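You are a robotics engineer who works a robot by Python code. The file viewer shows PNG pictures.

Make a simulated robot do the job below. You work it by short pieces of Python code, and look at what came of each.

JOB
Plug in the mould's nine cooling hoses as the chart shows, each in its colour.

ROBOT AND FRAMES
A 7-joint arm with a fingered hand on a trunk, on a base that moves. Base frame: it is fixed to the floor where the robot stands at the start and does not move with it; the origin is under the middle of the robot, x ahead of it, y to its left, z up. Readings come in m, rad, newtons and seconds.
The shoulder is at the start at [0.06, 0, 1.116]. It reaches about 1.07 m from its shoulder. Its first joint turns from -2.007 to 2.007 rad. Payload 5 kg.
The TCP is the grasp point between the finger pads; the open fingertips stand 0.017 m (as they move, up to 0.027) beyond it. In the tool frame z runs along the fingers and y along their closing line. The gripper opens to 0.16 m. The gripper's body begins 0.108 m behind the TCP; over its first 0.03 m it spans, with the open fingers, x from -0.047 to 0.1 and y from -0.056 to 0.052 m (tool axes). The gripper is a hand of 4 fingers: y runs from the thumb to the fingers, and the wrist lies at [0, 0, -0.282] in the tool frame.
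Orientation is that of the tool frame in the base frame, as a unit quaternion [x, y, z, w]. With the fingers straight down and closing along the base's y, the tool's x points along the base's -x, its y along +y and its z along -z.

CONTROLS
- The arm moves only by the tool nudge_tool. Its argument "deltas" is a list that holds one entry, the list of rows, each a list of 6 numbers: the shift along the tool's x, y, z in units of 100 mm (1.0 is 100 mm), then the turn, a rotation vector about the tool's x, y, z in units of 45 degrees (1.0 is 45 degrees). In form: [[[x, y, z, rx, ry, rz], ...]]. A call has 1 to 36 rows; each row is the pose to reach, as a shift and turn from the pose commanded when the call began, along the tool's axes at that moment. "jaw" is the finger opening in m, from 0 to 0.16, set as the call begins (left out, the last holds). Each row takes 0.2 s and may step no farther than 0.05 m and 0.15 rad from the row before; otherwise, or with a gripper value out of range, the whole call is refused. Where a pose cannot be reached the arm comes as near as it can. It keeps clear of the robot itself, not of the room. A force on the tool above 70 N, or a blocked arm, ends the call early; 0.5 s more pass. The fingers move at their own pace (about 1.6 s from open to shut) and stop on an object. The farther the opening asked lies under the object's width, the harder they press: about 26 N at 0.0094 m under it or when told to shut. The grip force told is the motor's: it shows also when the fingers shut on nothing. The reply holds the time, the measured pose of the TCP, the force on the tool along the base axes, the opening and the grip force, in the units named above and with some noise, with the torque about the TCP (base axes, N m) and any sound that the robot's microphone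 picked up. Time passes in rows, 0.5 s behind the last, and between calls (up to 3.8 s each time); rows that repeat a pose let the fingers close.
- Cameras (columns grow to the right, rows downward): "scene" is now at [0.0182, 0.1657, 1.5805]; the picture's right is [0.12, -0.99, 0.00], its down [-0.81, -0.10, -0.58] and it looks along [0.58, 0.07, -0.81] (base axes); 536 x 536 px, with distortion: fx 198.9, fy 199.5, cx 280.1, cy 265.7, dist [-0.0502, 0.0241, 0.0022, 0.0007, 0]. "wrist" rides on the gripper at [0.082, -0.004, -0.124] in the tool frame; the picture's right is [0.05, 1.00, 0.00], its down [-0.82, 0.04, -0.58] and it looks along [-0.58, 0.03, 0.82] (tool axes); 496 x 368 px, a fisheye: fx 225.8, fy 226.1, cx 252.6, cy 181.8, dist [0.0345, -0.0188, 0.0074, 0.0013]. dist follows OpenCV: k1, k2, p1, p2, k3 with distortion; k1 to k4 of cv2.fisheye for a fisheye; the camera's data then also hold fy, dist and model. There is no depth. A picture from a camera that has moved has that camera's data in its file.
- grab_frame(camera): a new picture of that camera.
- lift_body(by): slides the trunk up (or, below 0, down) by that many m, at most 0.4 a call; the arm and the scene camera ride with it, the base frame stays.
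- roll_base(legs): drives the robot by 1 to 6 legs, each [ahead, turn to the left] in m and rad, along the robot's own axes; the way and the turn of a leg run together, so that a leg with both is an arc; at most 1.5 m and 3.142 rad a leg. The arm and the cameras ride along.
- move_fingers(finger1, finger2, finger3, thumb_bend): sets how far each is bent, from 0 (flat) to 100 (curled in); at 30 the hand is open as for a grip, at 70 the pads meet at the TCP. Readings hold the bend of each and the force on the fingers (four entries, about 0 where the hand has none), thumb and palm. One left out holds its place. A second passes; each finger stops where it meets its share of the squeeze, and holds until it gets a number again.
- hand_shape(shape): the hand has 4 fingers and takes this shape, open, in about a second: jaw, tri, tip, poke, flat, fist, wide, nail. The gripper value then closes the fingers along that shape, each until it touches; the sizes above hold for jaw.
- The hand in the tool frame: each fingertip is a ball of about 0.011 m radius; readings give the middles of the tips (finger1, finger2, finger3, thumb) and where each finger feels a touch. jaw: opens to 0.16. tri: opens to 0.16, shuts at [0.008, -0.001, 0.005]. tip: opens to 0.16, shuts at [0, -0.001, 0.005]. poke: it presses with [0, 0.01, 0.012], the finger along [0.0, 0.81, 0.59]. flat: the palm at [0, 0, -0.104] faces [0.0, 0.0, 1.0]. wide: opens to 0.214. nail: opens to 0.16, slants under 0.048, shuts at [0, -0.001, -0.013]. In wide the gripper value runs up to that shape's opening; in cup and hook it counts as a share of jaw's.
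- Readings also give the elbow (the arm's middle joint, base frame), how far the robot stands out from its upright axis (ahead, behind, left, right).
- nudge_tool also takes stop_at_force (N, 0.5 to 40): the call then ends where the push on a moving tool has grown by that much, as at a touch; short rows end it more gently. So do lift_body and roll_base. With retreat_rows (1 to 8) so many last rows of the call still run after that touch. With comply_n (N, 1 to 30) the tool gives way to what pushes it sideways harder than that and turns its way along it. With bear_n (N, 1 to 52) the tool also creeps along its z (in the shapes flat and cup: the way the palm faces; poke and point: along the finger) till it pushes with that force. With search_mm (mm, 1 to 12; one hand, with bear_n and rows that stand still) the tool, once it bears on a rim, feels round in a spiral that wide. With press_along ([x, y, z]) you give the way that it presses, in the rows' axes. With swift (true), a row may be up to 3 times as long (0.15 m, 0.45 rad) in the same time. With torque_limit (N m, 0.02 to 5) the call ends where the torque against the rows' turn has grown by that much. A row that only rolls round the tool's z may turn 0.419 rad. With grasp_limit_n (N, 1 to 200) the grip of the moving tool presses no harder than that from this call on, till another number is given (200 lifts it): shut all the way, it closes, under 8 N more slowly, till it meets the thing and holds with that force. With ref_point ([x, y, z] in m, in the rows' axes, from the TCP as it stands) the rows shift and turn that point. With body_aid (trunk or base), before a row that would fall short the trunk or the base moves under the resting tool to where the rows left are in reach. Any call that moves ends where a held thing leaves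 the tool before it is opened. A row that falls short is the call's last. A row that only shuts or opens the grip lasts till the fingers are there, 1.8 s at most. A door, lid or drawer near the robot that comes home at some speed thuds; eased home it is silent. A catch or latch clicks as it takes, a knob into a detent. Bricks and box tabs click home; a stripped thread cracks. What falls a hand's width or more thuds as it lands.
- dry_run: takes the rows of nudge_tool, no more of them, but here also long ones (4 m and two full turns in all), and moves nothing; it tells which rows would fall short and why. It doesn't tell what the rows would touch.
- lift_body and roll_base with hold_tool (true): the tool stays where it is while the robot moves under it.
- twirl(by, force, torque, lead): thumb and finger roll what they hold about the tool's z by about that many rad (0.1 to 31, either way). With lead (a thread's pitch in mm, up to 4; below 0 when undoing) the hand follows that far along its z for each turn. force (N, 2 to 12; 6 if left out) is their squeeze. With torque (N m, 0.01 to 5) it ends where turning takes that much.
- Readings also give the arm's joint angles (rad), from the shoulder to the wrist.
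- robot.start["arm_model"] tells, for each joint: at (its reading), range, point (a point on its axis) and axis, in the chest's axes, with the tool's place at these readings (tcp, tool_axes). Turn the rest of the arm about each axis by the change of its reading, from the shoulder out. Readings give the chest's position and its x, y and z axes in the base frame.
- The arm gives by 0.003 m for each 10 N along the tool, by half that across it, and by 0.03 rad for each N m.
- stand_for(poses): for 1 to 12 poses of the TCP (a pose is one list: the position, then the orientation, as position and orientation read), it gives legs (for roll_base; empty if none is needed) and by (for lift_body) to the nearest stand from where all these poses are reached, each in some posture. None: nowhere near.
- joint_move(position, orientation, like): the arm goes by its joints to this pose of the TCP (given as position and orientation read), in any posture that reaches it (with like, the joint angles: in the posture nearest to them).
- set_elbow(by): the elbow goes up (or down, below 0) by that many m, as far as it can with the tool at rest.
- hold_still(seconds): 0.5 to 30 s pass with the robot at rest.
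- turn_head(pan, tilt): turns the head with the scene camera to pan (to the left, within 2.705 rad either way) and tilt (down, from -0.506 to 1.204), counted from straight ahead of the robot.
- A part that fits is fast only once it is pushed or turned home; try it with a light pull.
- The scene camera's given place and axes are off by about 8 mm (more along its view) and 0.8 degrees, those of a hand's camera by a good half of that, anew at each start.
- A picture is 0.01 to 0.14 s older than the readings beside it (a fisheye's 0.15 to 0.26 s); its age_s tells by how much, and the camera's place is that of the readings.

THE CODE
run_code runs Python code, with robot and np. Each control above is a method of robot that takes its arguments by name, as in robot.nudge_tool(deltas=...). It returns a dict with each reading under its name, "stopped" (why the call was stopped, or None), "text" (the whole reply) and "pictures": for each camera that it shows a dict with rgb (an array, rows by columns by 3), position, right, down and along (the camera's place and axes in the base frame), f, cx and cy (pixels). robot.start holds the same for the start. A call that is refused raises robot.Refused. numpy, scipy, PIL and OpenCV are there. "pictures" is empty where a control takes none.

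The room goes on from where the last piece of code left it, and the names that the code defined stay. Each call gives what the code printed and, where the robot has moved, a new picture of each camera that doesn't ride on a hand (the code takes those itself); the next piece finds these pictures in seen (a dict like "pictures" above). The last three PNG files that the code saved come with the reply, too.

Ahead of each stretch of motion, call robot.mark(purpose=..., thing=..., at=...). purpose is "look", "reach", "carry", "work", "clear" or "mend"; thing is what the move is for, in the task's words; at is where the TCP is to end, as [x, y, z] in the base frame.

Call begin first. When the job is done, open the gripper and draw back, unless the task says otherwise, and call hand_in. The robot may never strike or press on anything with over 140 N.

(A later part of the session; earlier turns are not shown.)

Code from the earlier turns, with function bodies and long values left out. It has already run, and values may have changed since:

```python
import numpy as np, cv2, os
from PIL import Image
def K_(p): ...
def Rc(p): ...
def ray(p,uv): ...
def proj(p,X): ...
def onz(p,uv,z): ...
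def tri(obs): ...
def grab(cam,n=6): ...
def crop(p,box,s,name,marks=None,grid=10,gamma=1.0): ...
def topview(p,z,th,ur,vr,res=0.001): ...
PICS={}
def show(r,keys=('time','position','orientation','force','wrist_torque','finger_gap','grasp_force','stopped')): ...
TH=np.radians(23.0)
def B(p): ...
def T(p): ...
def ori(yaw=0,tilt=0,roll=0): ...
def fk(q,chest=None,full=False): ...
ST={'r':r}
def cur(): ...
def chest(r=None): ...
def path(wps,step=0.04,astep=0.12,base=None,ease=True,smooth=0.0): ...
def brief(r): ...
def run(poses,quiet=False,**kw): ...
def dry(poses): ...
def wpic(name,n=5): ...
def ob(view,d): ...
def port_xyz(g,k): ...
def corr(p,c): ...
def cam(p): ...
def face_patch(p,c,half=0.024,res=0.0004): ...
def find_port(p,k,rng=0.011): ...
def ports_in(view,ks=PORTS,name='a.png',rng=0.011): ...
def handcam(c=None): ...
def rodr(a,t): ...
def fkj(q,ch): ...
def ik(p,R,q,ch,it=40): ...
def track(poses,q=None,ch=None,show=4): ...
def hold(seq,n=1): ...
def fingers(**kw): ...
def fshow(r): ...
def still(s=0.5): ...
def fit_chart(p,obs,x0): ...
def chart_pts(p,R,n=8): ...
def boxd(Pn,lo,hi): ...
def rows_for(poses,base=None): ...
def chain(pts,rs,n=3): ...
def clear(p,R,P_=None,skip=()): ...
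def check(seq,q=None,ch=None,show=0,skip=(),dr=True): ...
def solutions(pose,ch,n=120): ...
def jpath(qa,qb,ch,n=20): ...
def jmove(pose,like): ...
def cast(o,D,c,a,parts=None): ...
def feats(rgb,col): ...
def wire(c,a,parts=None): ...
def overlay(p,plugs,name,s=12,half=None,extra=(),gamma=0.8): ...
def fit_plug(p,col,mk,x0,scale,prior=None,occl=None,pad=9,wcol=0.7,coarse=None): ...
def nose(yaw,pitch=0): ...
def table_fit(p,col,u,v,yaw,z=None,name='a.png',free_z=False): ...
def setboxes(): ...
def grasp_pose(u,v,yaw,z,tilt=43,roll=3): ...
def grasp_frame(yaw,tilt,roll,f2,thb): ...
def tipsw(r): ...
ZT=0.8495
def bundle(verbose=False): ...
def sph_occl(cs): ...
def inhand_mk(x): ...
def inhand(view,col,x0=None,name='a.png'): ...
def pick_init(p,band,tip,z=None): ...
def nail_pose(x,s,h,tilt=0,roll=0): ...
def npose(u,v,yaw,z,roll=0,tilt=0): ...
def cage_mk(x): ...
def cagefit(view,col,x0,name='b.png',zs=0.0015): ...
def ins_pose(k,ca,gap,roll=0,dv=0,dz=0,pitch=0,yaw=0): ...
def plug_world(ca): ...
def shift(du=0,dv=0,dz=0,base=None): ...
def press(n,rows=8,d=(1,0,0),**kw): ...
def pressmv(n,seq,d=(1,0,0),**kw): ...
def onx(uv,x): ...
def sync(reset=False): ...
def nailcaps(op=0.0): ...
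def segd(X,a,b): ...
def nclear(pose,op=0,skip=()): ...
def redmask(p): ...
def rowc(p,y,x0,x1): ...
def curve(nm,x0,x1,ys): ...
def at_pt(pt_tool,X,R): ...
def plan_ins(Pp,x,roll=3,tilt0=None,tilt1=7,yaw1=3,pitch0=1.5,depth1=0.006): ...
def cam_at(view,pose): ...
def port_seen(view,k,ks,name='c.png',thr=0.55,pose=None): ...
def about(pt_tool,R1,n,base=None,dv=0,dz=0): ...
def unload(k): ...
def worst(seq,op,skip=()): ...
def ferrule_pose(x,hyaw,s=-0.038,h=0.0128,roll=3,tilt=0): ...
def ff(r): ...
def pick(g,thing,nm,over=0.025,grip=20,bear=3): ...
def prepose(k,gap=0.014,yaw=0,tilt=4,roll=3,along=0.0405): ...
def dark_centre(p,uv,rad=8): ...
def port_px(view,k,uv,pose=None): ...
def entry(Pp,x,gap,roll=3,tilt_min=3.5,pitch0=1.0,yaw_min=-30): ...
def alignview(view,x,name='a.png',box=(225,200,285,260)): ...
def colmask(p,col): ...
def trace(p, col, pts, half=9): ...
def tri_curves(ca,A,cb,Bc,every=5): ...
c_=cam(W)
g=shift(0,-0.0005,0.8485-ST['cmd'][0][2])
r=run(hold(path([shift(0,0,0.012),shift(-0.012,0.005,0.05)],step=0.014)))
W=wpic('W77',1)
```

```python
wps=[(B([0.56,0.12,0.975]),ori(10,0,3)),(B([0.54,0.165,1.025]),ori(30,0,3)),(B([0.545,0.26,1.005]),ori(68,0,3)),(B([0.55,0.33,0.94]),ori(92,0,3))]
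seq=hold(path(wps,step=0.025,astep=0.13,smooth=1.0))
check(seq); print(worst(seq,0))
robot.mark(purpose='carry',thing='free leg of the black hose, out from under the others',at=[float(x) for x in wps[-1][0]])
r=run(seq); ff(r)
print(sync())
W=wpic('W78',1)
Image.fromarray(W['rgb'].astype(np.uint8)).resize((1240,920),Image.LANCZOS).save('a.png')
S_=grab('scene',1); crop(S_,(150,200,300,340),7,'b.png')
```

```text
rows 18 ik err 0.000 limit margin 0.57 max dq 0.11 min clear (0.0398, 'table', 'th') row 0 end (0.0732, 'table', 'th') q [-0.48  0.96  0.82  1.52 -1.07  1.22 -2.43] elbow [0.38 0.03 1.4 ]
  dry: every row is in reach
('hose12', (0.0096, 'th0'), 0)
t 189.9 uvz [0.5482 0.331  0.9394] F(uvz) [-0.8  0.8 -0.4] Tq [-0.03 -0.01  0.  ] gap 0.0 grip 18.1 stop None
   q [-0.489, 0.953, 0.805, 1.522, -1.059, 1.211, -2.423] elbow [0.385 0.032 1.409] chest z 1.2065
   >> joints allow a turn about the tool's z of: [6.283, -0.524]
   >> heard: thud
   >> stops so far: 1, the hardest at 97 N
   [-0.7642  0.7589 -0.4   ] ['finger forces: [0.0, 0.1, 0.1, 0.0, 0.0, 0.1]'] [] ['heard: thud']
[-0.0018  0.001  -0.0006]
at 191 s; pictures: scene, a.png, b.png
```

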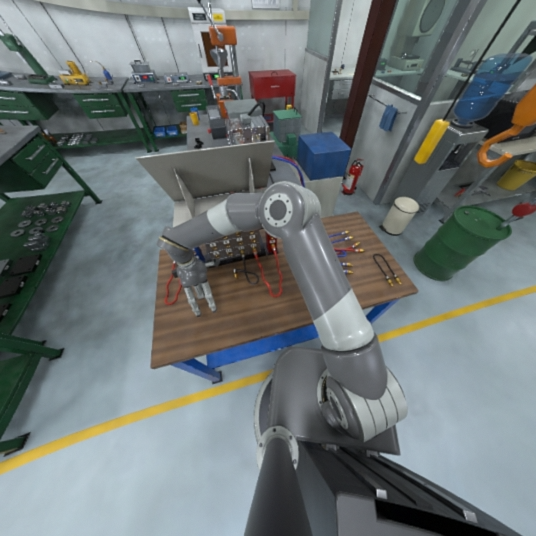

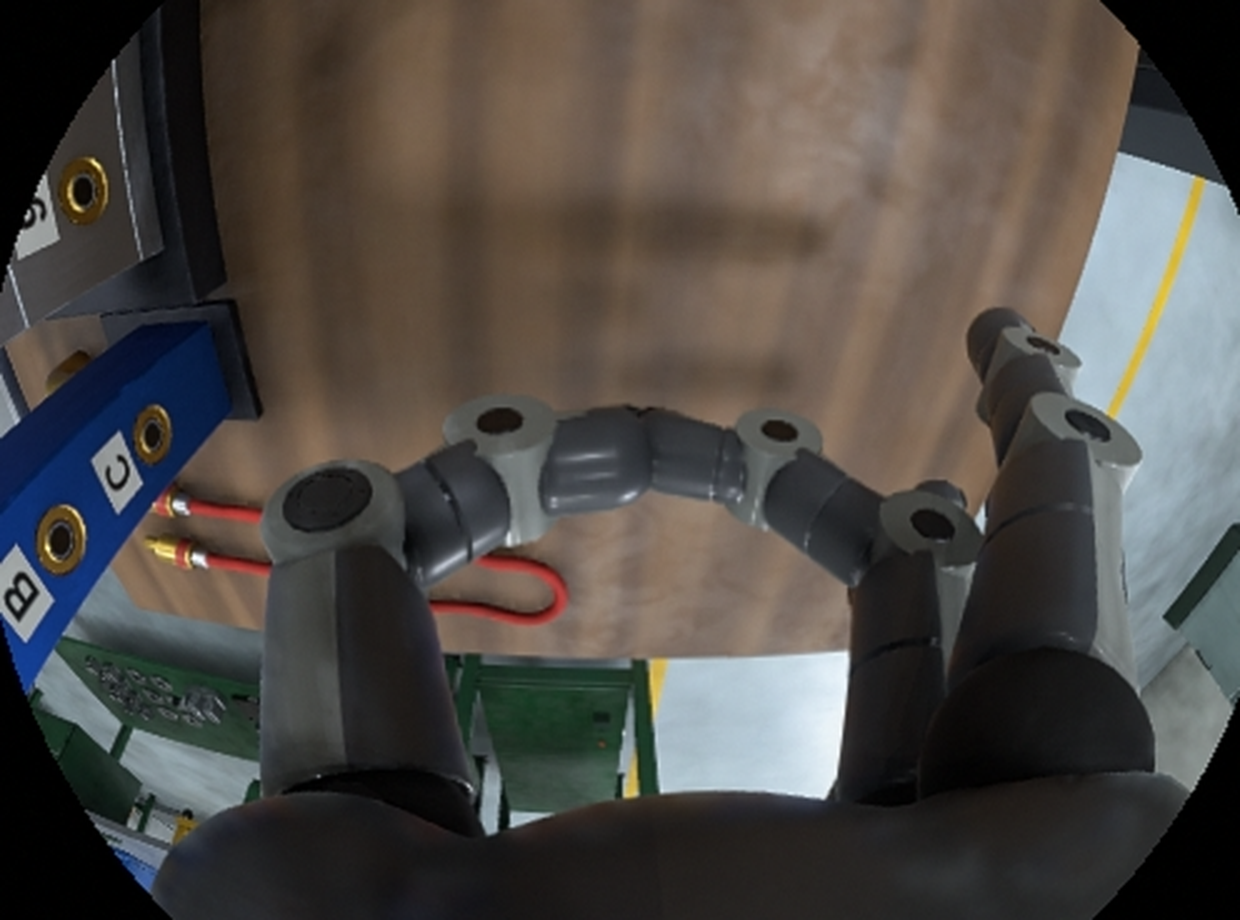

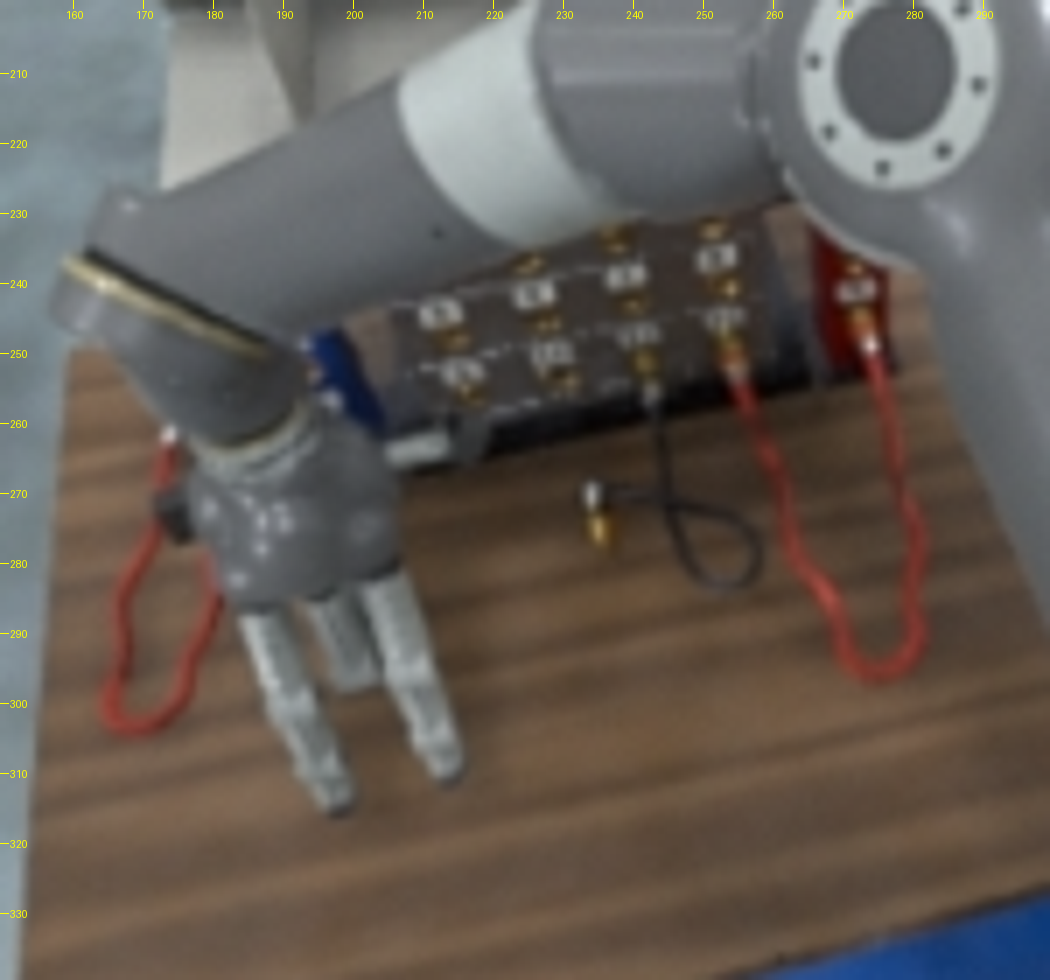

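```python
S_=grab('scene',6); PICS['S4']=S_
crop(S_,(205,240,285,310),13,'b.png',gamma=0.7)
tv=topview(cam(S_),ZT+0.008,TH,(0.42,0.78),(-0.08,0.36),0.0005); Image.fromarray(np.array(tv).astype(np.uint8)).save('a.png')
print(ST['r']['text'].split('bend')[1][:250])
```

```text
: [23.0, 76.0, 24.0, 86.0]
finger forces: [0.0, 0.1, 0.1, 0.0, 0.0, 0.1]
fingertips: [[0.0302, 0.0992, 0.0032], [-0.0001, 0.0058, -0.0117], [-0.0298, 0.0988, 0.0031], [0.0005, -0.0086, -0.0151]]
joint angles: [-0.489, 0.953, 0.805, 1.522, -1.059, 1.2
at 195 s; pictures: b.png, a.png
```

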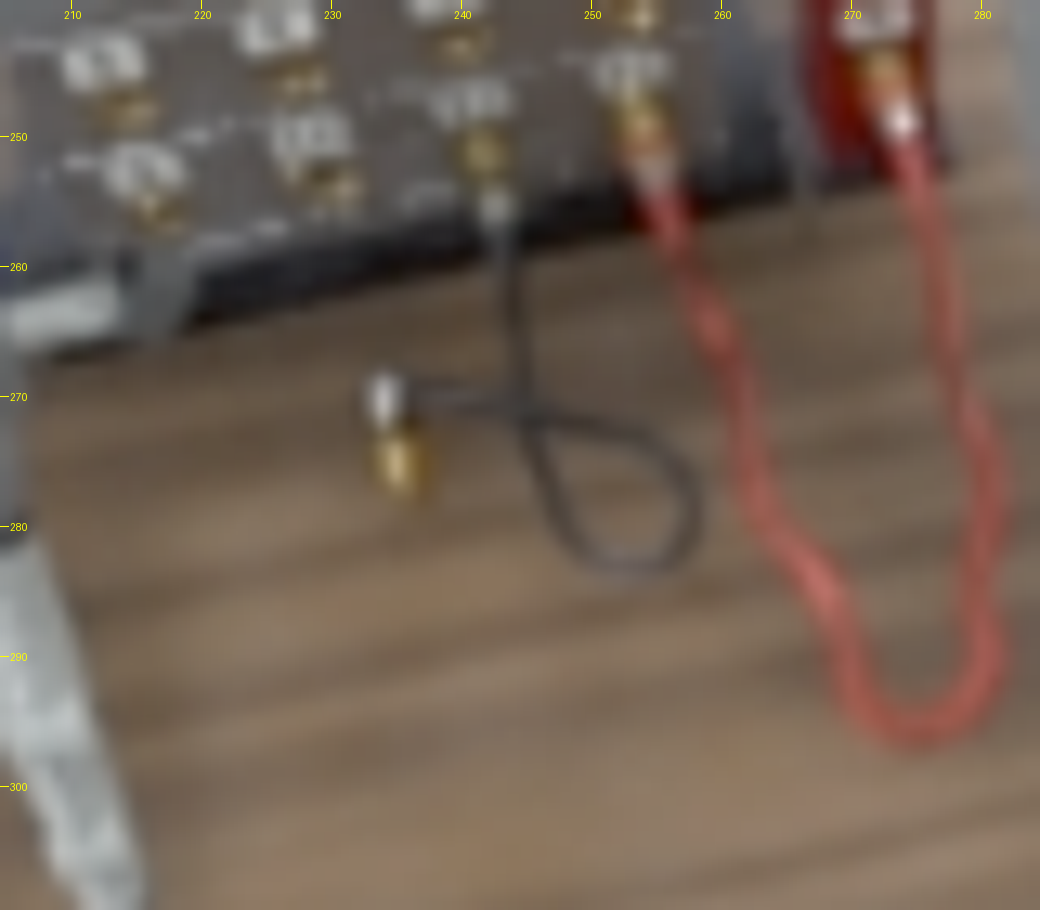

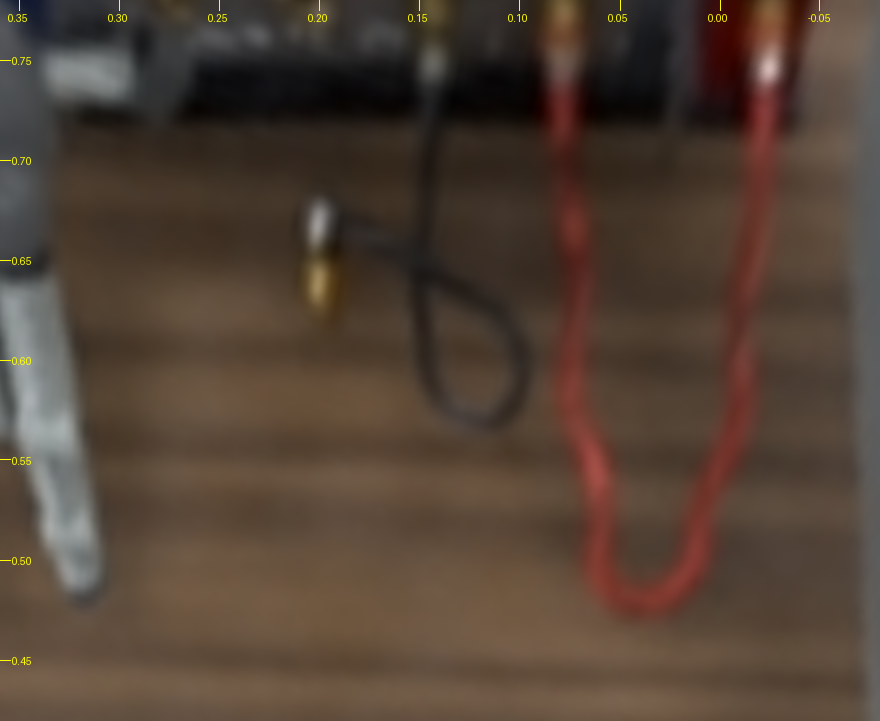

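```python
hv=(B([0.612,0.172,0.955]),ori(68,0,3))
seq=hold(path([hv],step=0.035))
print(worst(seq,1)); check(seq)
robot.mark(purpose='mend',thing='dropped free end of the black hose',at=[float(x) for x in hv[0]])
r=run(seq,jaw=0.02); print(sync())
W=wpic('W79',3)
Image.fromarray(W['rgb'].astype(np.uint8)).resize((1240,920),Image.LANCZOS).save('a.png')
```

```text
('hose11', (0.0394, 'th1'), 6)
rows 8 ik err 0.000 limit margin 0.58 max dq 0.05 min clear (0.0438, 'top', 'body') row 6 end (0.0438, 'top', 'body') q [-0.2   0.87  0.77  1.59 -0.96  1.16 -2.31] elbow [ 0.37 -0.06  1.43]
  dry: every row is in reach
t 199.1 uvz [0.6116 0.1731 0.955 ] F(uvz) [-0.9  0.4 -0.1] Tq [-0.   -0.03  0.  ] gap 0.0199 grip 0.1 stop None
   q [-0.19, 0.876, 0.78, 1.595, -0.972, 1.166, -2.299] elbow [ 0.369 -0.062  1.433] chest z 1.2062
   >> joints allow a turn about the tool's z of: [6.283, -0.698]
   >> stops so far: 1, the hardest at 97 N
[-0.0004  0.0011  0.    ]
at 199 s; pictures: scene, a.png
```

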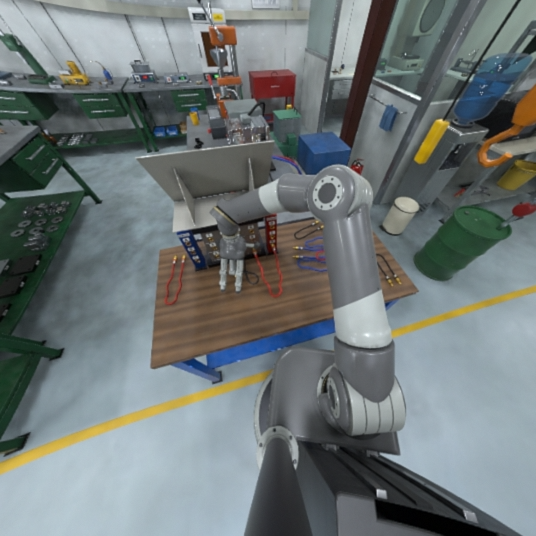

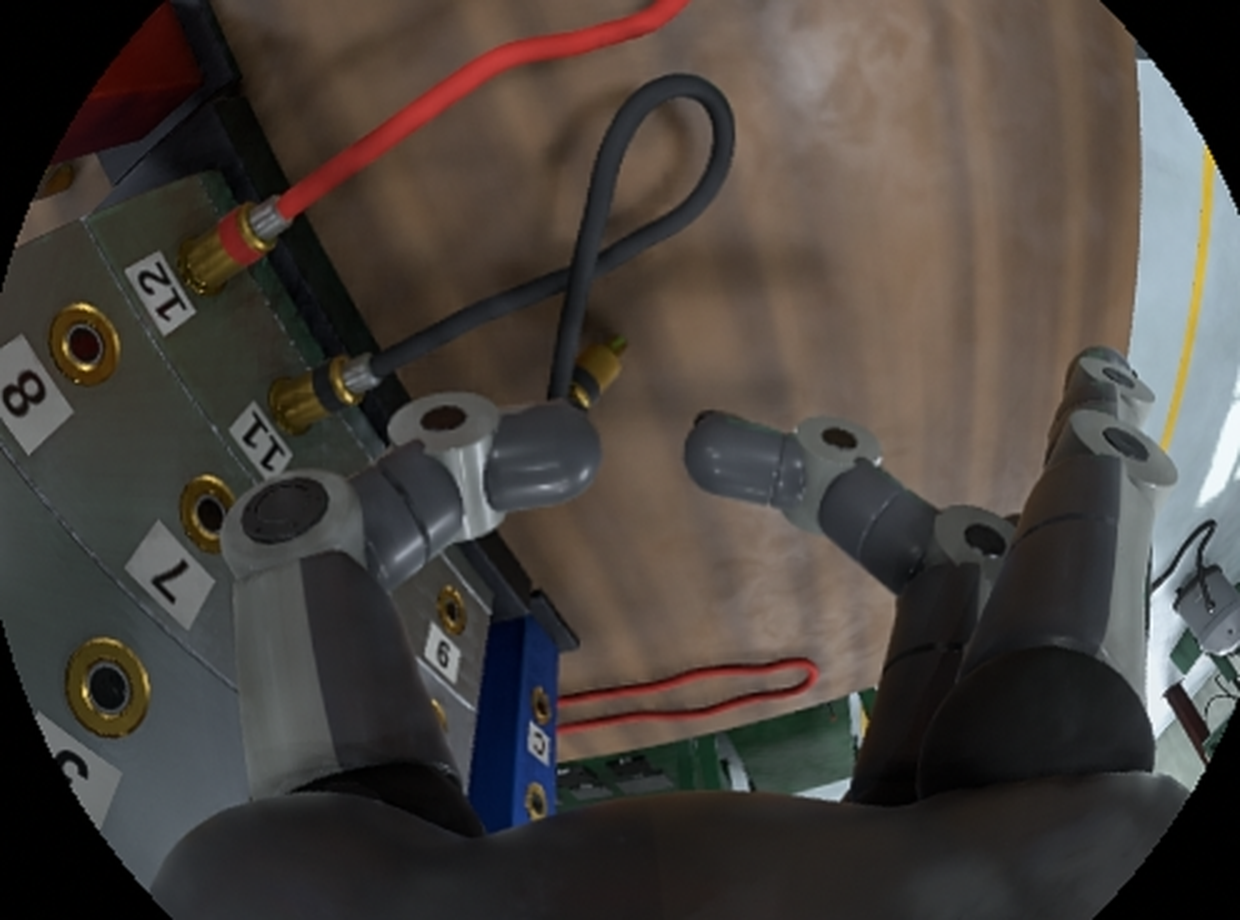

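```python
c_=cam(W); sc=cam(PICS['S4'])
for nm,a,b in [('nose',(620,342),(235.6,277.6)),('body',(599,365),(235.2,275.0)),('ferr',(560,415),(234.0,269.8))]:
    X,e=tri([(c_,np.array(a)/2.5),(sc,np.array(b))]); print(nm,T(X),np.round(e,1).tolist())
print('check 11 ferrule',T(tri([(c_,np.array([362,372])/2.5),(sc,np.array([242.6,255.2]))])[0]))
A,_=trace(W,'black',np.array([(558,395),(572,320),(590,235),(606,165),(630,112),(680,85)])/2.5,half=7)
Bc=np.array([(235.5,269.0),(238,269.6),(241,270.2),(244.5,271.2),(248,272.0),(251.5,272.7),(254.5,274),(256.8,276),(257.8,278.8),(257,281.5)])
t=np.linspace(0,len(Bc)-1,120); Bd=np.c_[np.interp(t,range(len(Bc)),Bc[:,0]),np.interp(t,range(len(Bc)),Bc[:,1])]
for a,X in tri_curves(c_,A,sc,Bd,5): print(a.round(1),X)
crop(W,(200,100,280,185),11,'a.png',gamma=0.6)
```

```text
nose [0.6215 0.1971 0.8559] [[-0.8, 4.0], [0.8, 0.4]]
body [0.6313 0.1977 0.8657] [[-0.6, 2.3], [0.5, 0.3]]
ferr [0.6479 0.1989 0.8894] [[0.0, -0.1], [-0.0, -0.0]]
check 11 ferrule [0.6964 0.1431 0.919 ]
[222.9 158. ] [0.6439 0.1876 0.8953]
[226.6 148.5] [0.6359 0.1782 0.8987]
[226.6 138.3] [0.6322 0.1695 0.897 ]
[228.1 128.4] [0.6272 0.1611 0.8965]
[230.3 118.6] [0.6223 0.154  0.8964]
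[232.6 108.9] [0.617  0.1463 0.8972]
[235.6  99.3] [0.6113 0.1388 0.899 ]
[237.4  89.5] [0.6071 0.1319 0.8994]
[239.5  79.8] [0.6027 0.125  0.9003]
[241.4  69.9] [0.5985 0.1183 0.8986]
[244.4  60.2] [0.5937 0.112  0.8972]
[248.8  51.1] [0.588  0.1067 0.8938]
[254.2  43.3] [0.5815 0.1023 0.8886]
at 199 s; pictures: a.png
```

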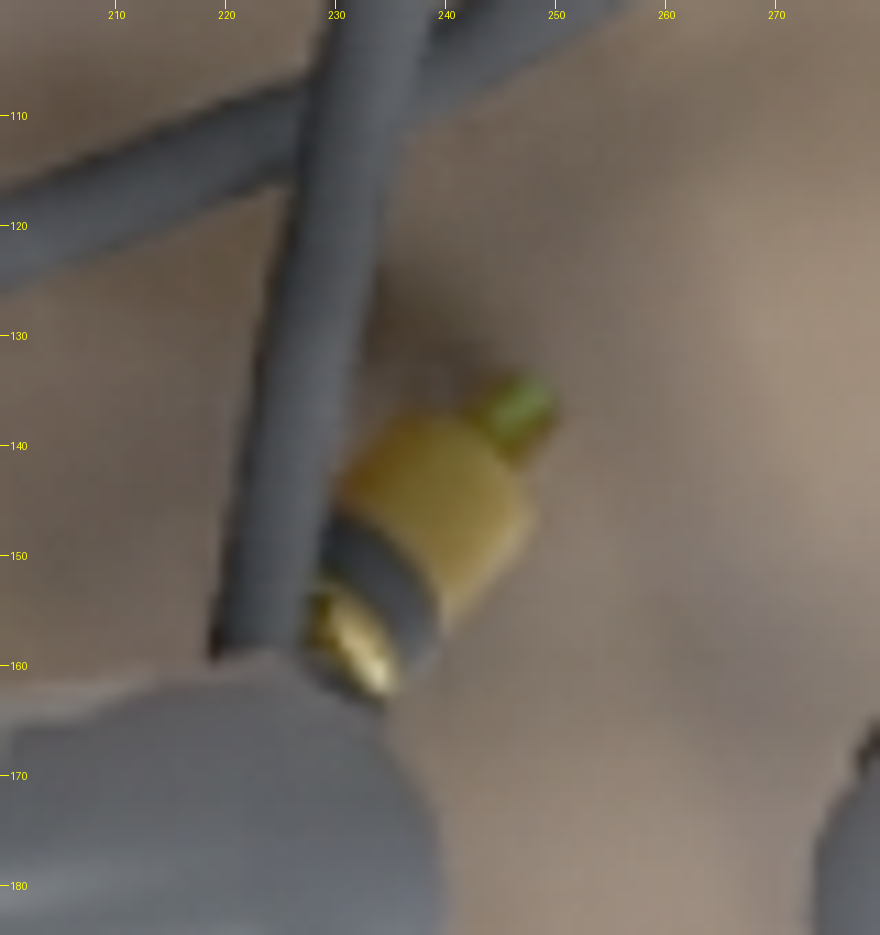

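```python
g=at_pt(np.array([0,-0.001,-0.0085]),np.array([0.638,0.180,0.893]),ori(76,0,1))
print(T(g[0]),nclear(g,1))
robot.mark(purpose='mend',thing='dropped free end of the black hose',at=[float(x) for x in g[0]])
r=run(hold(path([shift(0,0,0.03,base=g),g],step=0.02))); ff(r)
print(sync())
W=wpic('W80',2)
Image.fromarray(W['rgb'].astype(np.uint8)).resize((1240,920),Image.LANCZOS).save('a.png')
crop(W,(205,140,305,240),9,'b.png',gamma=0.6)
```

```text
[0.6369 0.1803 0.8845] {'plug11': (0.005, 'th1'), 'hose11': (0.0054, 'th1'), 'mould': (0.0164, 'th2'), 'table': (0.0359, 'f20')}
t 200.7 uvz [0.6366 0.1811 0.885 ] F(uvz) [ 0.5  0.7 -0.1] Tq [-0.02  0.04  0.  ] gap 0.0199 grip 0.1 stop None
   q [-0.264, 1.021, 0.716, 1.508, -1.054, 1.086, -2.368] elbow [ 0.398 -0.045  1.385] chest z 1.2062
   >> joints allow a turn about the tool's z of: [6.283, -0.698]
   >> stops so far: 1, the hardest at 97 N
   [ 0.4967  0.6583 -0.1   ] ['finger forces: [0.0, 0.0, 0.0, 0.0, 0.1, 0.0]'] [] []
[-0.0003  0.0008  0.0005]
at 201 s; pictures: scene, a.png, b.png
```

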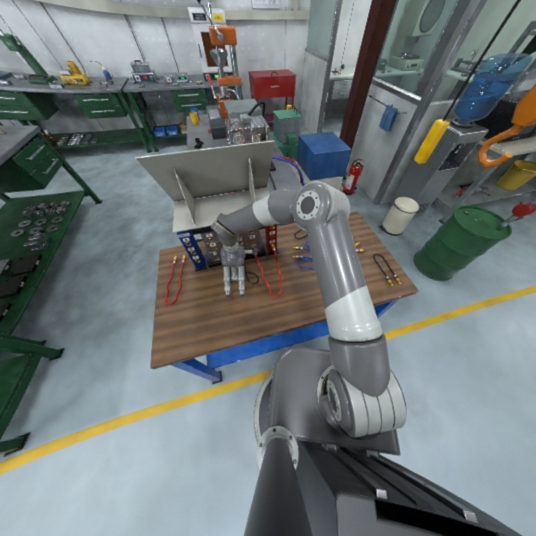

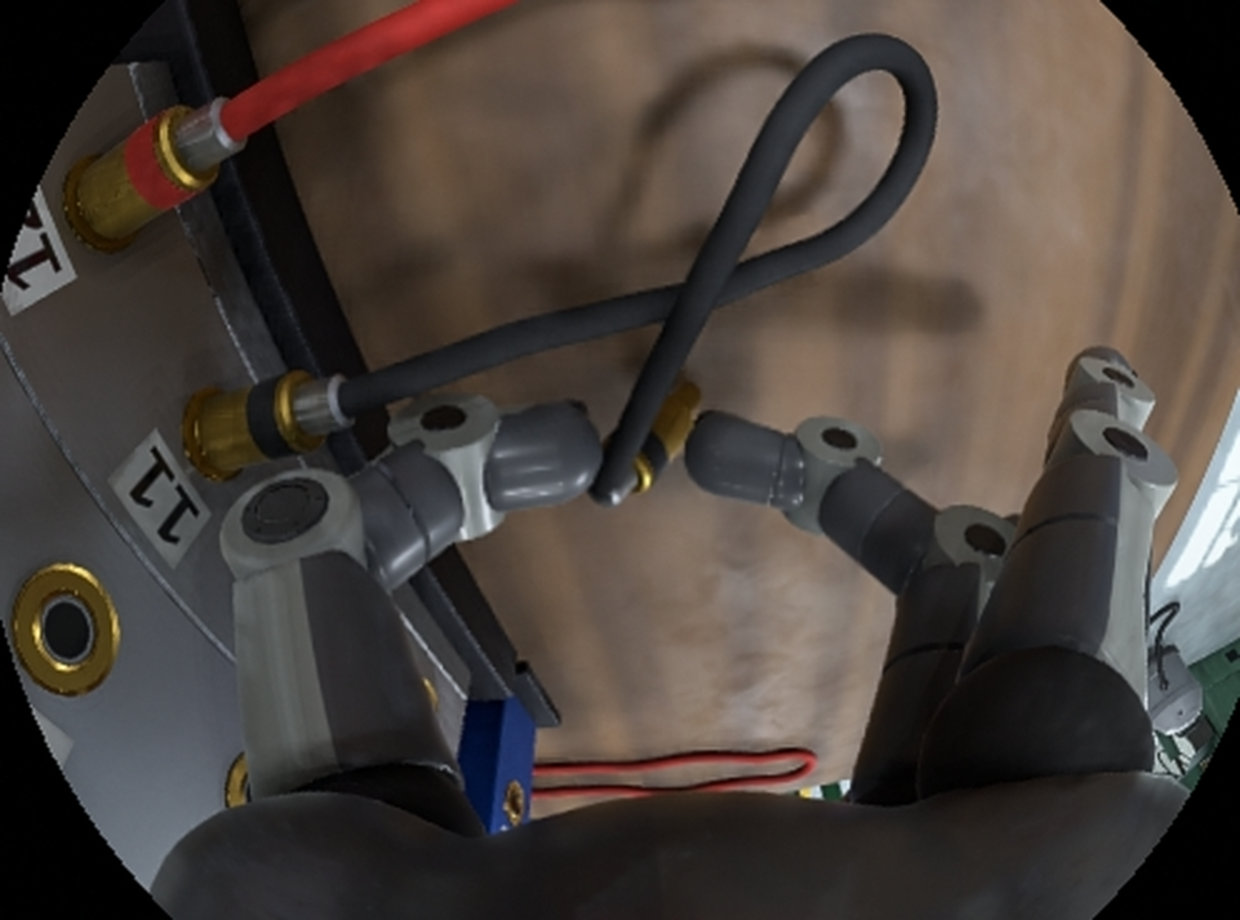

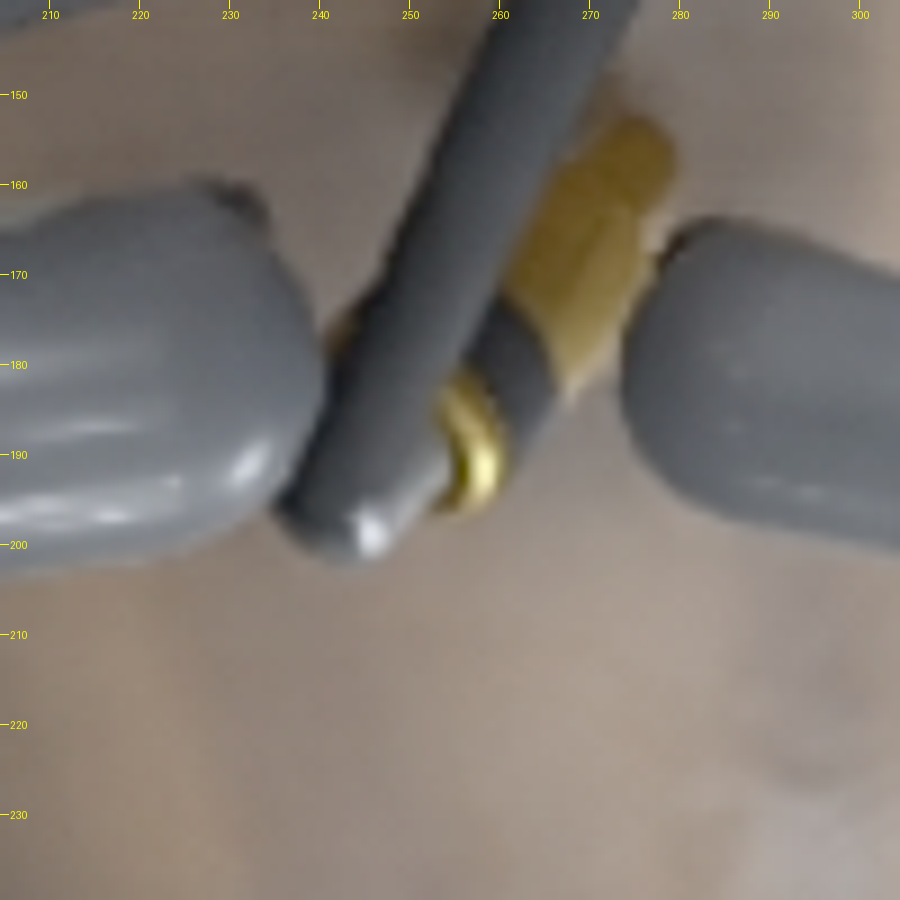

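```python
c8=cam(W); c7=cam(PICS['W79']); p_,R_=cur()
A8,w8=trace(W,'black',np.array([(622,460),(650,390),(690,310),(740,210),(790,115),(840,60)])/2.5,half=9)
A7,w7=trace(PICS['W79'],'black',np.array([(558,398),(572,320),(590,235),(606,165),(630,112),(680,85)])/2.5,half=7)
for a,X in tri_curves(c8,A8,c7,A7,6): print(a.round(1),X,R_.T@(B(X)-p_))
X=tri([(c8,np.array([243.8,196.0])),(sc,np.array([234.0,269.3]))])[0]; print('kink',T(X),R_.T@(X-p_))
print(np.round(w8[::6],1))
```

```text
[245.9 183. ] [0.6442 0.1892 0.886 ] [-0.0098 -0.0054 -0.0012]
[254.3 173.2] [0.6359 0.1756 0.8968] [ 0.0055 -0.0004 -0.0119]
[257.4 161.6] [0.6328 0.171  0.8918] [ 0.0107  0.0013 -0.0067]
[262.4 150.7] [0.6285 0.1635 0.8934] [ 0.019   0.0037 -0.0083]
[268.2 140.2] [0.624  0.1574 0.8938] [ 0.0261  0.0065 -0.0086]
[272.2 128.7] [0.6208 0.1498 0.8962] [ 0.0342  0.0079 -0.011 ]
[278.3 118.4] [0.6159 0.1482 0.8864] [ 0.0369  0.012  -0.0011]
[285.3 108.5] [0.612  0.1413 0.8934] [ 0.0446  0.0142 -0.008 ]
[289.8  97.3] [0.609  0.1348 0.8954] [ 0.0516  0.0155 -0.01  ]
[295.7  86.8] [0.6052 0.1296 0.8953] [ 0.0576  0.0179 -0.0098]
[301.3  76.1] [0.6024 0.1243 0.8989] [ 0.0635  0.0194 -0.0134]
[306.  65.] [0.5991 0.1191 0.8978] [ 0.0693  0.0214 -0.0122]
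[311.5  54.4] [0.5953 0.1142 0.8965] [ 0.075   0.0238 -0.0108]
[317.8  44.4] [0.5921 0.1099 0.8987] [ 0.0799  0.0258 -0.0131]
[325.   34.9] [0.5877 0.1056 0.8979] [ 0.0852  0.0291 -0.0122]
[333.7  26.6] [0.5797 0.1014 0.8897] [ 0.0912  0.0356 -0.0038]
kink [0.6482 0.1975 0.8905] [-0.0188 -0.0071 -0.0057]
[11.9 14.6  9.9 11.5 11.7 15.7 16.2 15.7 12.9 13.5 13.4 14.1 13.9 14.  14.9 15.3]
at 201 s; pictures: none, as the robot has not moved
```

```python
r=run(hold([shift(0,0,-0.0005)],3),jaw=0.0,grasp_limit_n=8); ff(r)
print(r['text'].split('bend')[1][:250])
w1=(B([0.632,0.205,0.905]),ori(78,0,2)); w2=(B([0.612,0.27,0.912]),ori(88,0,3))
seq=path([w1,w2],step=0.016,smooth=1.0); check(seq)
r=run(hold(seq),grasp_limit_n=5); ff(r)
print(r['text'].split('bend')[1][:250])
W=wpic('W81',1)
Image.fromarray(W['rgb'].astype(np.uint8)).resize((1240,920),Image.LANCZOS).save('a.png')
S_=grab('scene',1); crop(S_,(170,220,290,330),8,'b.png')
```

```text
t 202.6 uvz [0.6365 0.1809 0.8851] F(uvz) [-0.5  0.1  0. ] Tq [-0.01  0.01 -0.04] gap 0.0018 grip 3.7 stop None
   q [-0.262, 1.021, 0.717, 1.51, -1.054, 1.084, -2.367] elbow [ 0.398 -0.045  1.385] chest z 1.2062
   >> joints allow a turn about the tool's z of: [6.283, -0.698]
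   >> stops so far: 1, the hardest at 97 N
   [-0.5384  0.0113  0.1   ] ['finger forces: [0.0, 0.1, 0.0, 0.0, 0.0, 0.0]'] [] []
: [11.0, 73.0, 12.0, 60.0]
finger forces: [0.0, 0.1, 0.0, 0.0, 0.0, 0.0]
fingertips: [[0.03, 0.1138, -0.0057], [-0.0003, 0.0118, -0.01], [-0.0301, 0.1125, -0.0049], [-0.0001, -0.0148, -0.0132]]
joint angles: [-0.262, 1.021, 0.717, 1.51, -1.054, 1.084
rows 8 ik err 0.000 limit margin 0.48 max dq 0.03 min clear (0.019, 'mould', 'th') row 0 end (0.0396, 'mould', 'th') q [-0.4   1.03  0.77  1.42 -1.07  1.22 -2.52] elbow [0.4  0.   1.38]
  dry: every row is in reach
t 204.9 uvz [0.6137 0.2692 0.9122] F(uvz) [ 0.8 -0.9 -1. ] Tq [ 0.01  0.01 -0.03] gap 0.002 grip 4.3 stop None
   q [-0.4, 1.028, 0.761, 1.426, -1.059, 1.21, -2.524] elbow [0.401 0.004 1.382] chest z 1.2062
   >> joints allow a turn about the tool's z of: [6.283, -0.524]
   >> stops so far: 1, the hardest at 97 N
   [ 0.8172 -0.8901 -1.    ] ['finger forces: [0.0, 0.1, 0.0, 0.0, 0.1, 0.0]'] [] []
: [18.0, 73.0, 17.0, 60.0]
finger forces: [0.0, 0.1, 0.0, 0.0, 0.1, 0.0]
fingertips: [[0.0304, 0.1072, -0.0019], [-0.0003, 0.0118, -0.01], [-0.0292, 0.1067, -0.0017], [0.0006, -0.0165, -0.012]]
joint angles: [-0.4, 1.028, 0.761, 1.426, -1.059, 1.21,
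at 206 s; pictures: scene, a.png, b.png
```

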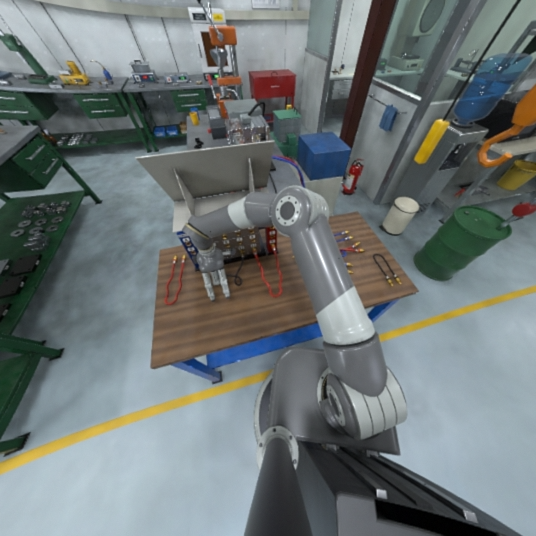

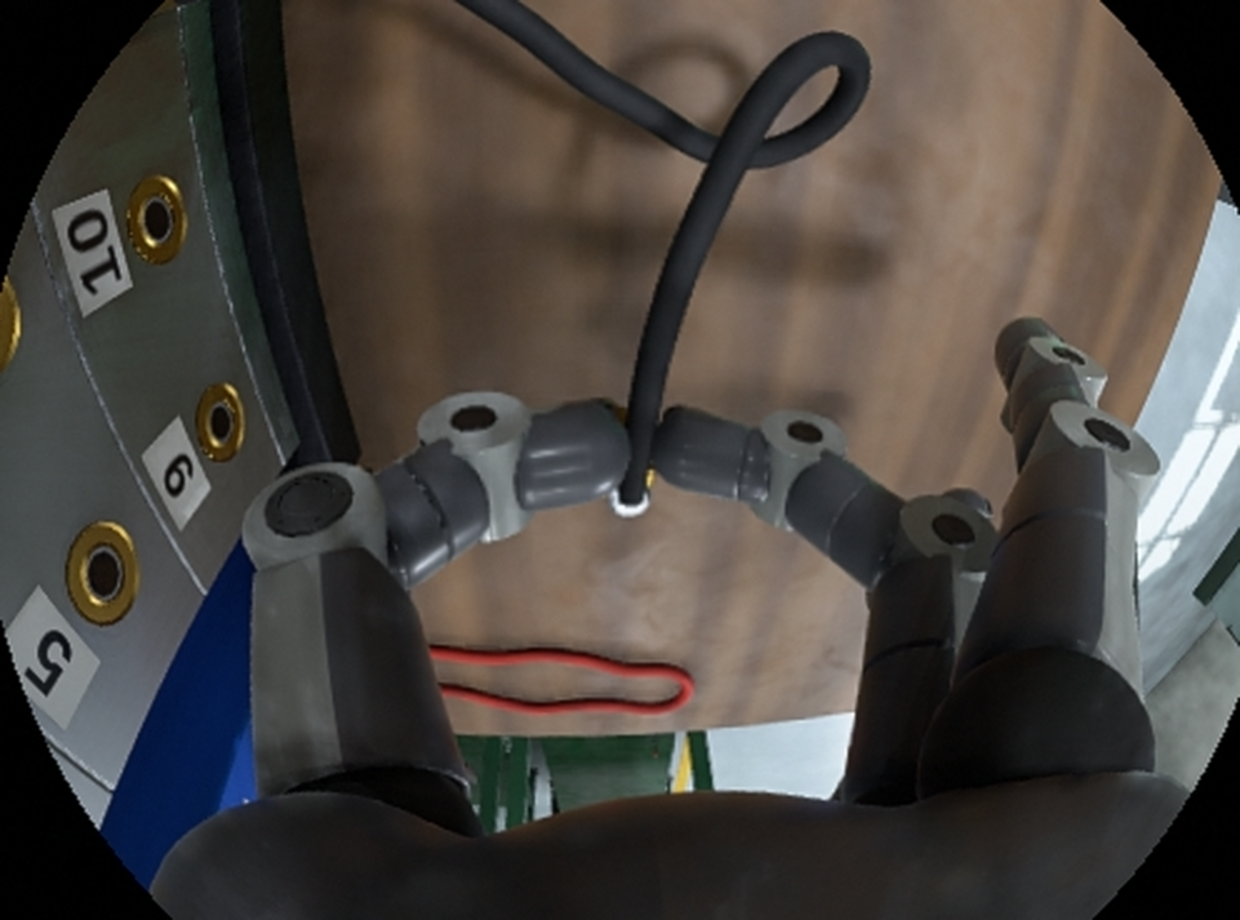

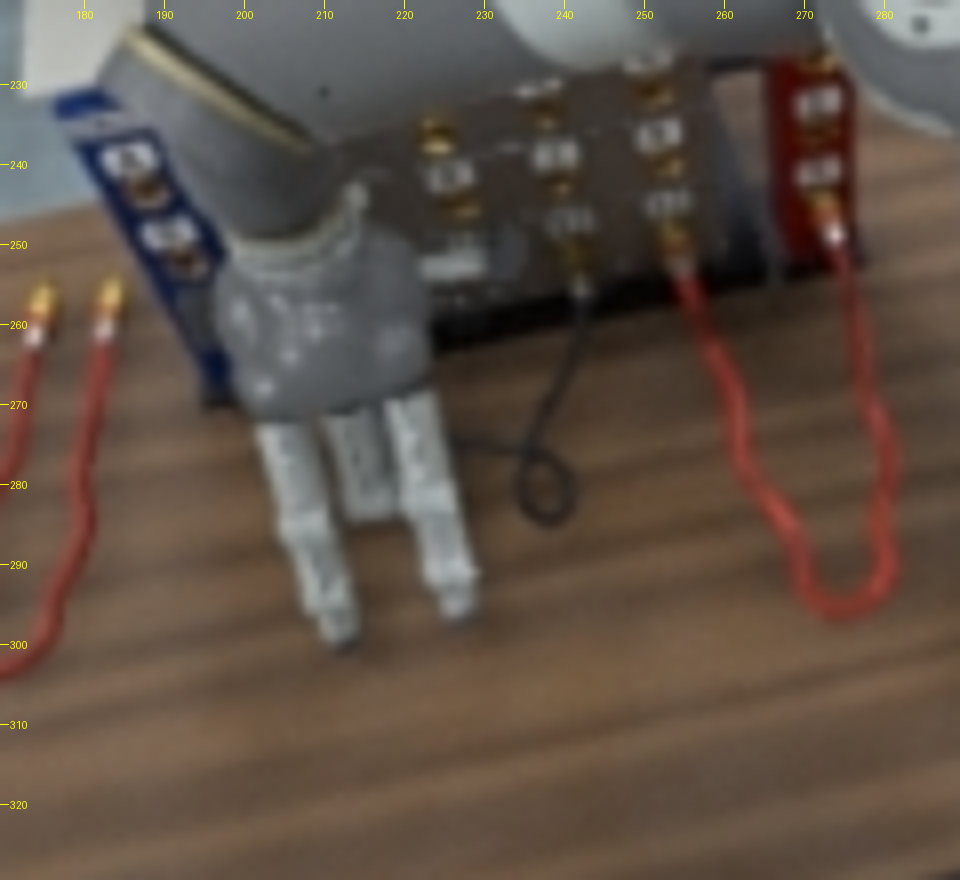

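```python
w2=(B([0.60,0.355,0.902]),ori(98,0,3))
seq=path([w2],step=0.01,ease=False); check(seq)
robot.mark(purpose='mend',thing='loop in the black hose',at=[float(x) for x in w2[0]])
r=run(seq,stop_at_force=4); ff(r)
print(r['text'].split('bend')[1][:250])
W=wpic('W82',1)
Image.fromarray(W['rgb'].astype(np.uint8)).resize((1240,920),Image.LANCZOS).save('a.png')
S_=grab('scene',1); crop(S_,(170,220,290,330),8,'b.png')
```

```text
rows 9 ik err 0.000 limit margin 0.36 max dq 0.02 min clear (0.0352, 'table', 'th') row 8 end (0.0352, 'table', 'th') q [-0.58  1.12  0.76  1.26 -1.1   1.29 -2.64] elbow [0.4  0.07 1.35]
  dry: every row is in reach
t 214.6 uvz [0.5995 0.3544 0.9019] F(uvz) [-0.3 -0.6  0.2] Tq [ 0.06  0.01 -0.02] gap 0.0019 grip 5.2 stop None
   q [-0.571, 1.117, 0.77, 1.267, -1.117, 1.295, -2.628] elbow [0.406 0.067 1.349] chest z 1.206
   >> joints allow a turn about the tool's z of: [6.283, -0.349]
   >> stops so far: 1, the hardest at 97 N
   [-0.2735 -0.6444  0.2   ] ['finger forces: [0.0, 0.0, 0.0, 0.0, 0.0, 0.1]'] [] []
: [23.0, 73.0, 23.0, 60.0]
finger forces: [0.0, 0.0, 0.0, 0.0, 0.0, 0.1]
fingertips: [[0.0298, 0.1004, 0.0022], [-0.0003, 0.0118, -0.01], [-0.0304, 0.1005, 0.0021], [0.0006, -0.0165, -0.012]]
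joint angles: [-0.571, 1.117, 0.77, 1.267, -1.117, 1.295,
at 215 s; pictures: scene, a.png, b.png
```

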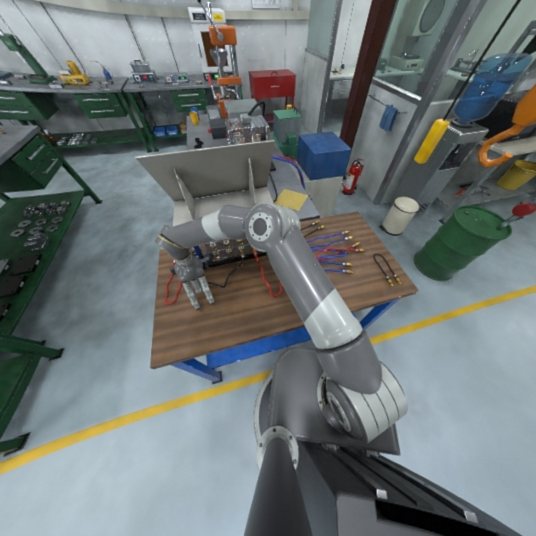

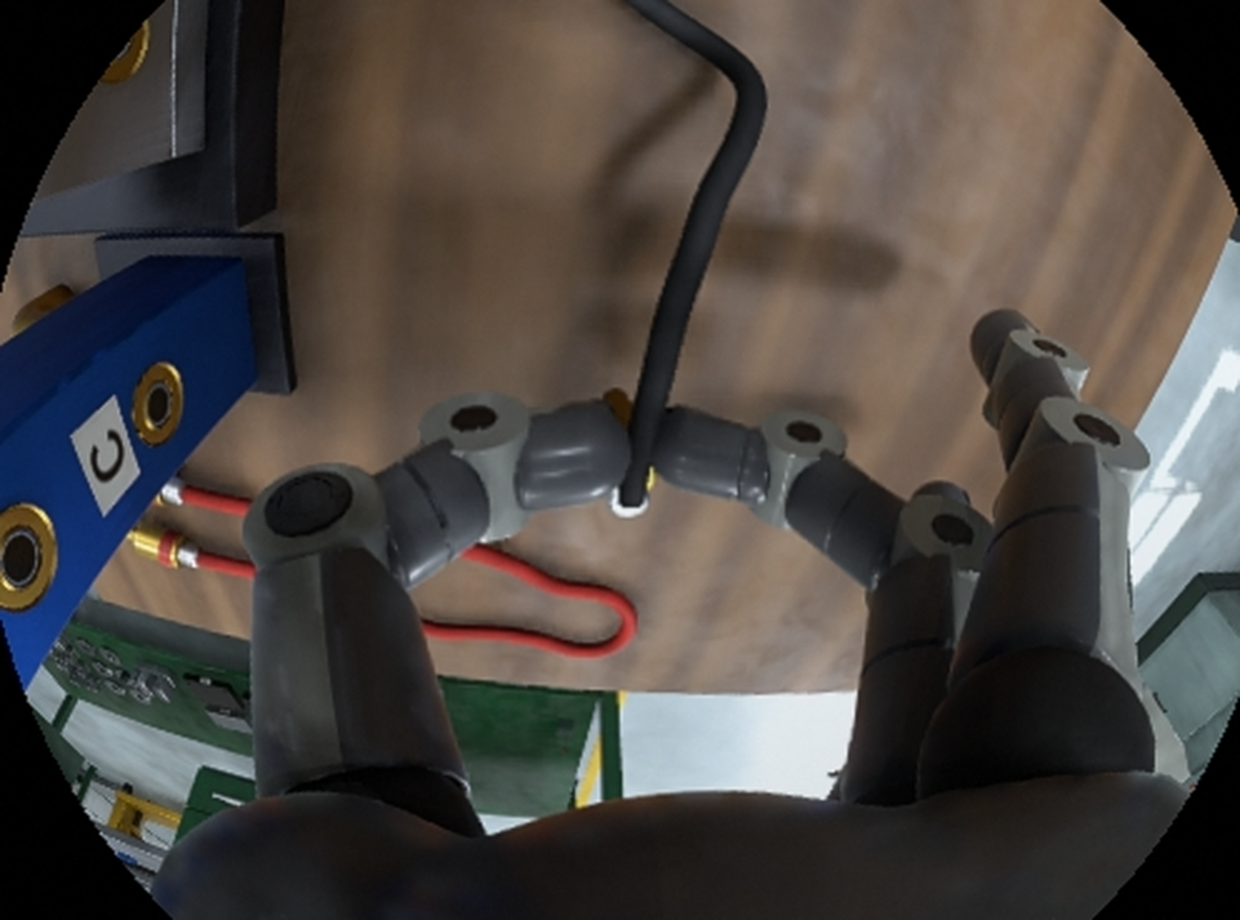

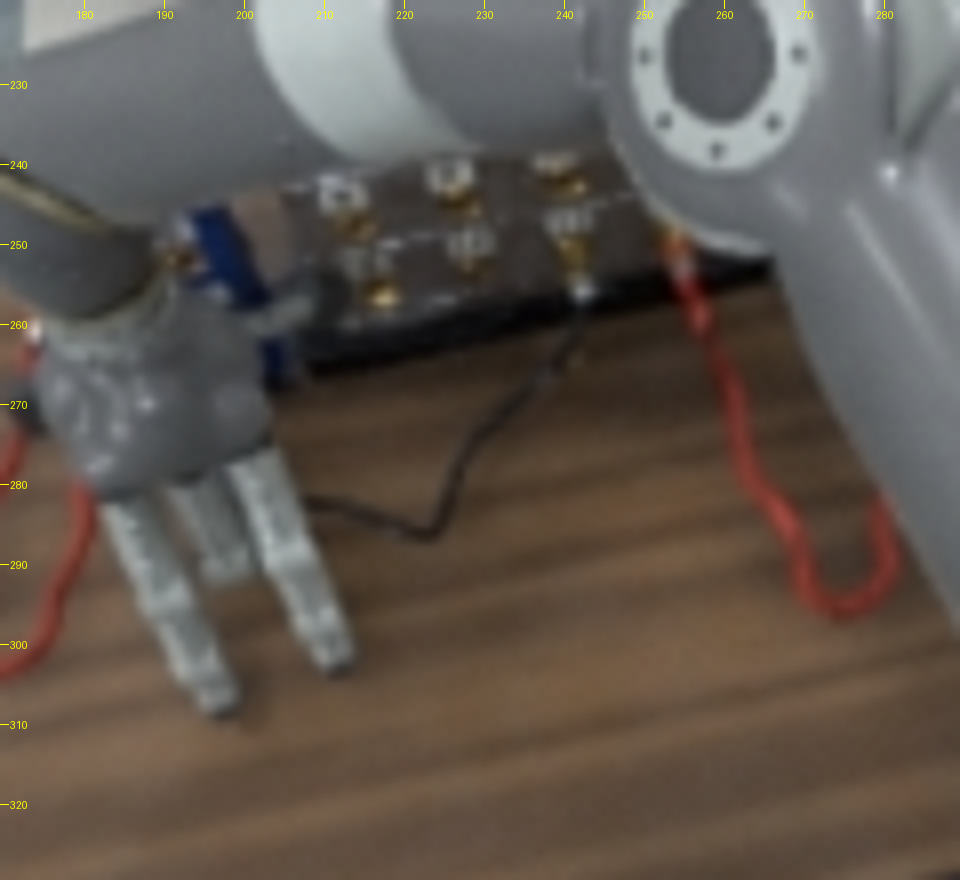

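```python
yw=92
wps=[(B([0.599,0.342,0.889]),ori(96,0,4)),(B([0.598,0.318,0.874]),ori(94,0,5)),(B([0.598,0.296,0.8545]),ori(yw,0,5))]
seq=hold(path(wps,step=0.013,smooth=0.5))
robot.mark(purpose='mend',thing='black hose plug that hangs from the grip',at=[float(x) for x in wps[-1][0]])
r=run(seq); ff(r)
W=wpic('W83',1)
Image.fromarray(W['rgb'].astype(np.uint8)).resize((1240,920),Image.LANCZOS).save('a.png')
```

```text
t 217.4 uvz [0.5977 0.2952 0.8538] F(uvz) [ 0.5 -1.2  0.9] Tq [ 0.    0.03 -0.04] gap 0.0025 grip 4.7 stop None
   q [-0.466, 1.141, 0.744, 1.374, -1.094, 1.182, -2.538] elbow [0.418 0.027 1.342] chest z 1.206
   >> joints allow a turn about the tool's z of: [6.283, -0.524]
   >> stops so far: 1, the hardest at 97 N
   [ 0.4768 -1.1801  0.9   ] ['finger forces: [0.0, 0.0, 0.0, 0.0, 0.2, 0.0]'] [] []
at 218 s; pictures: scene, a.png
```

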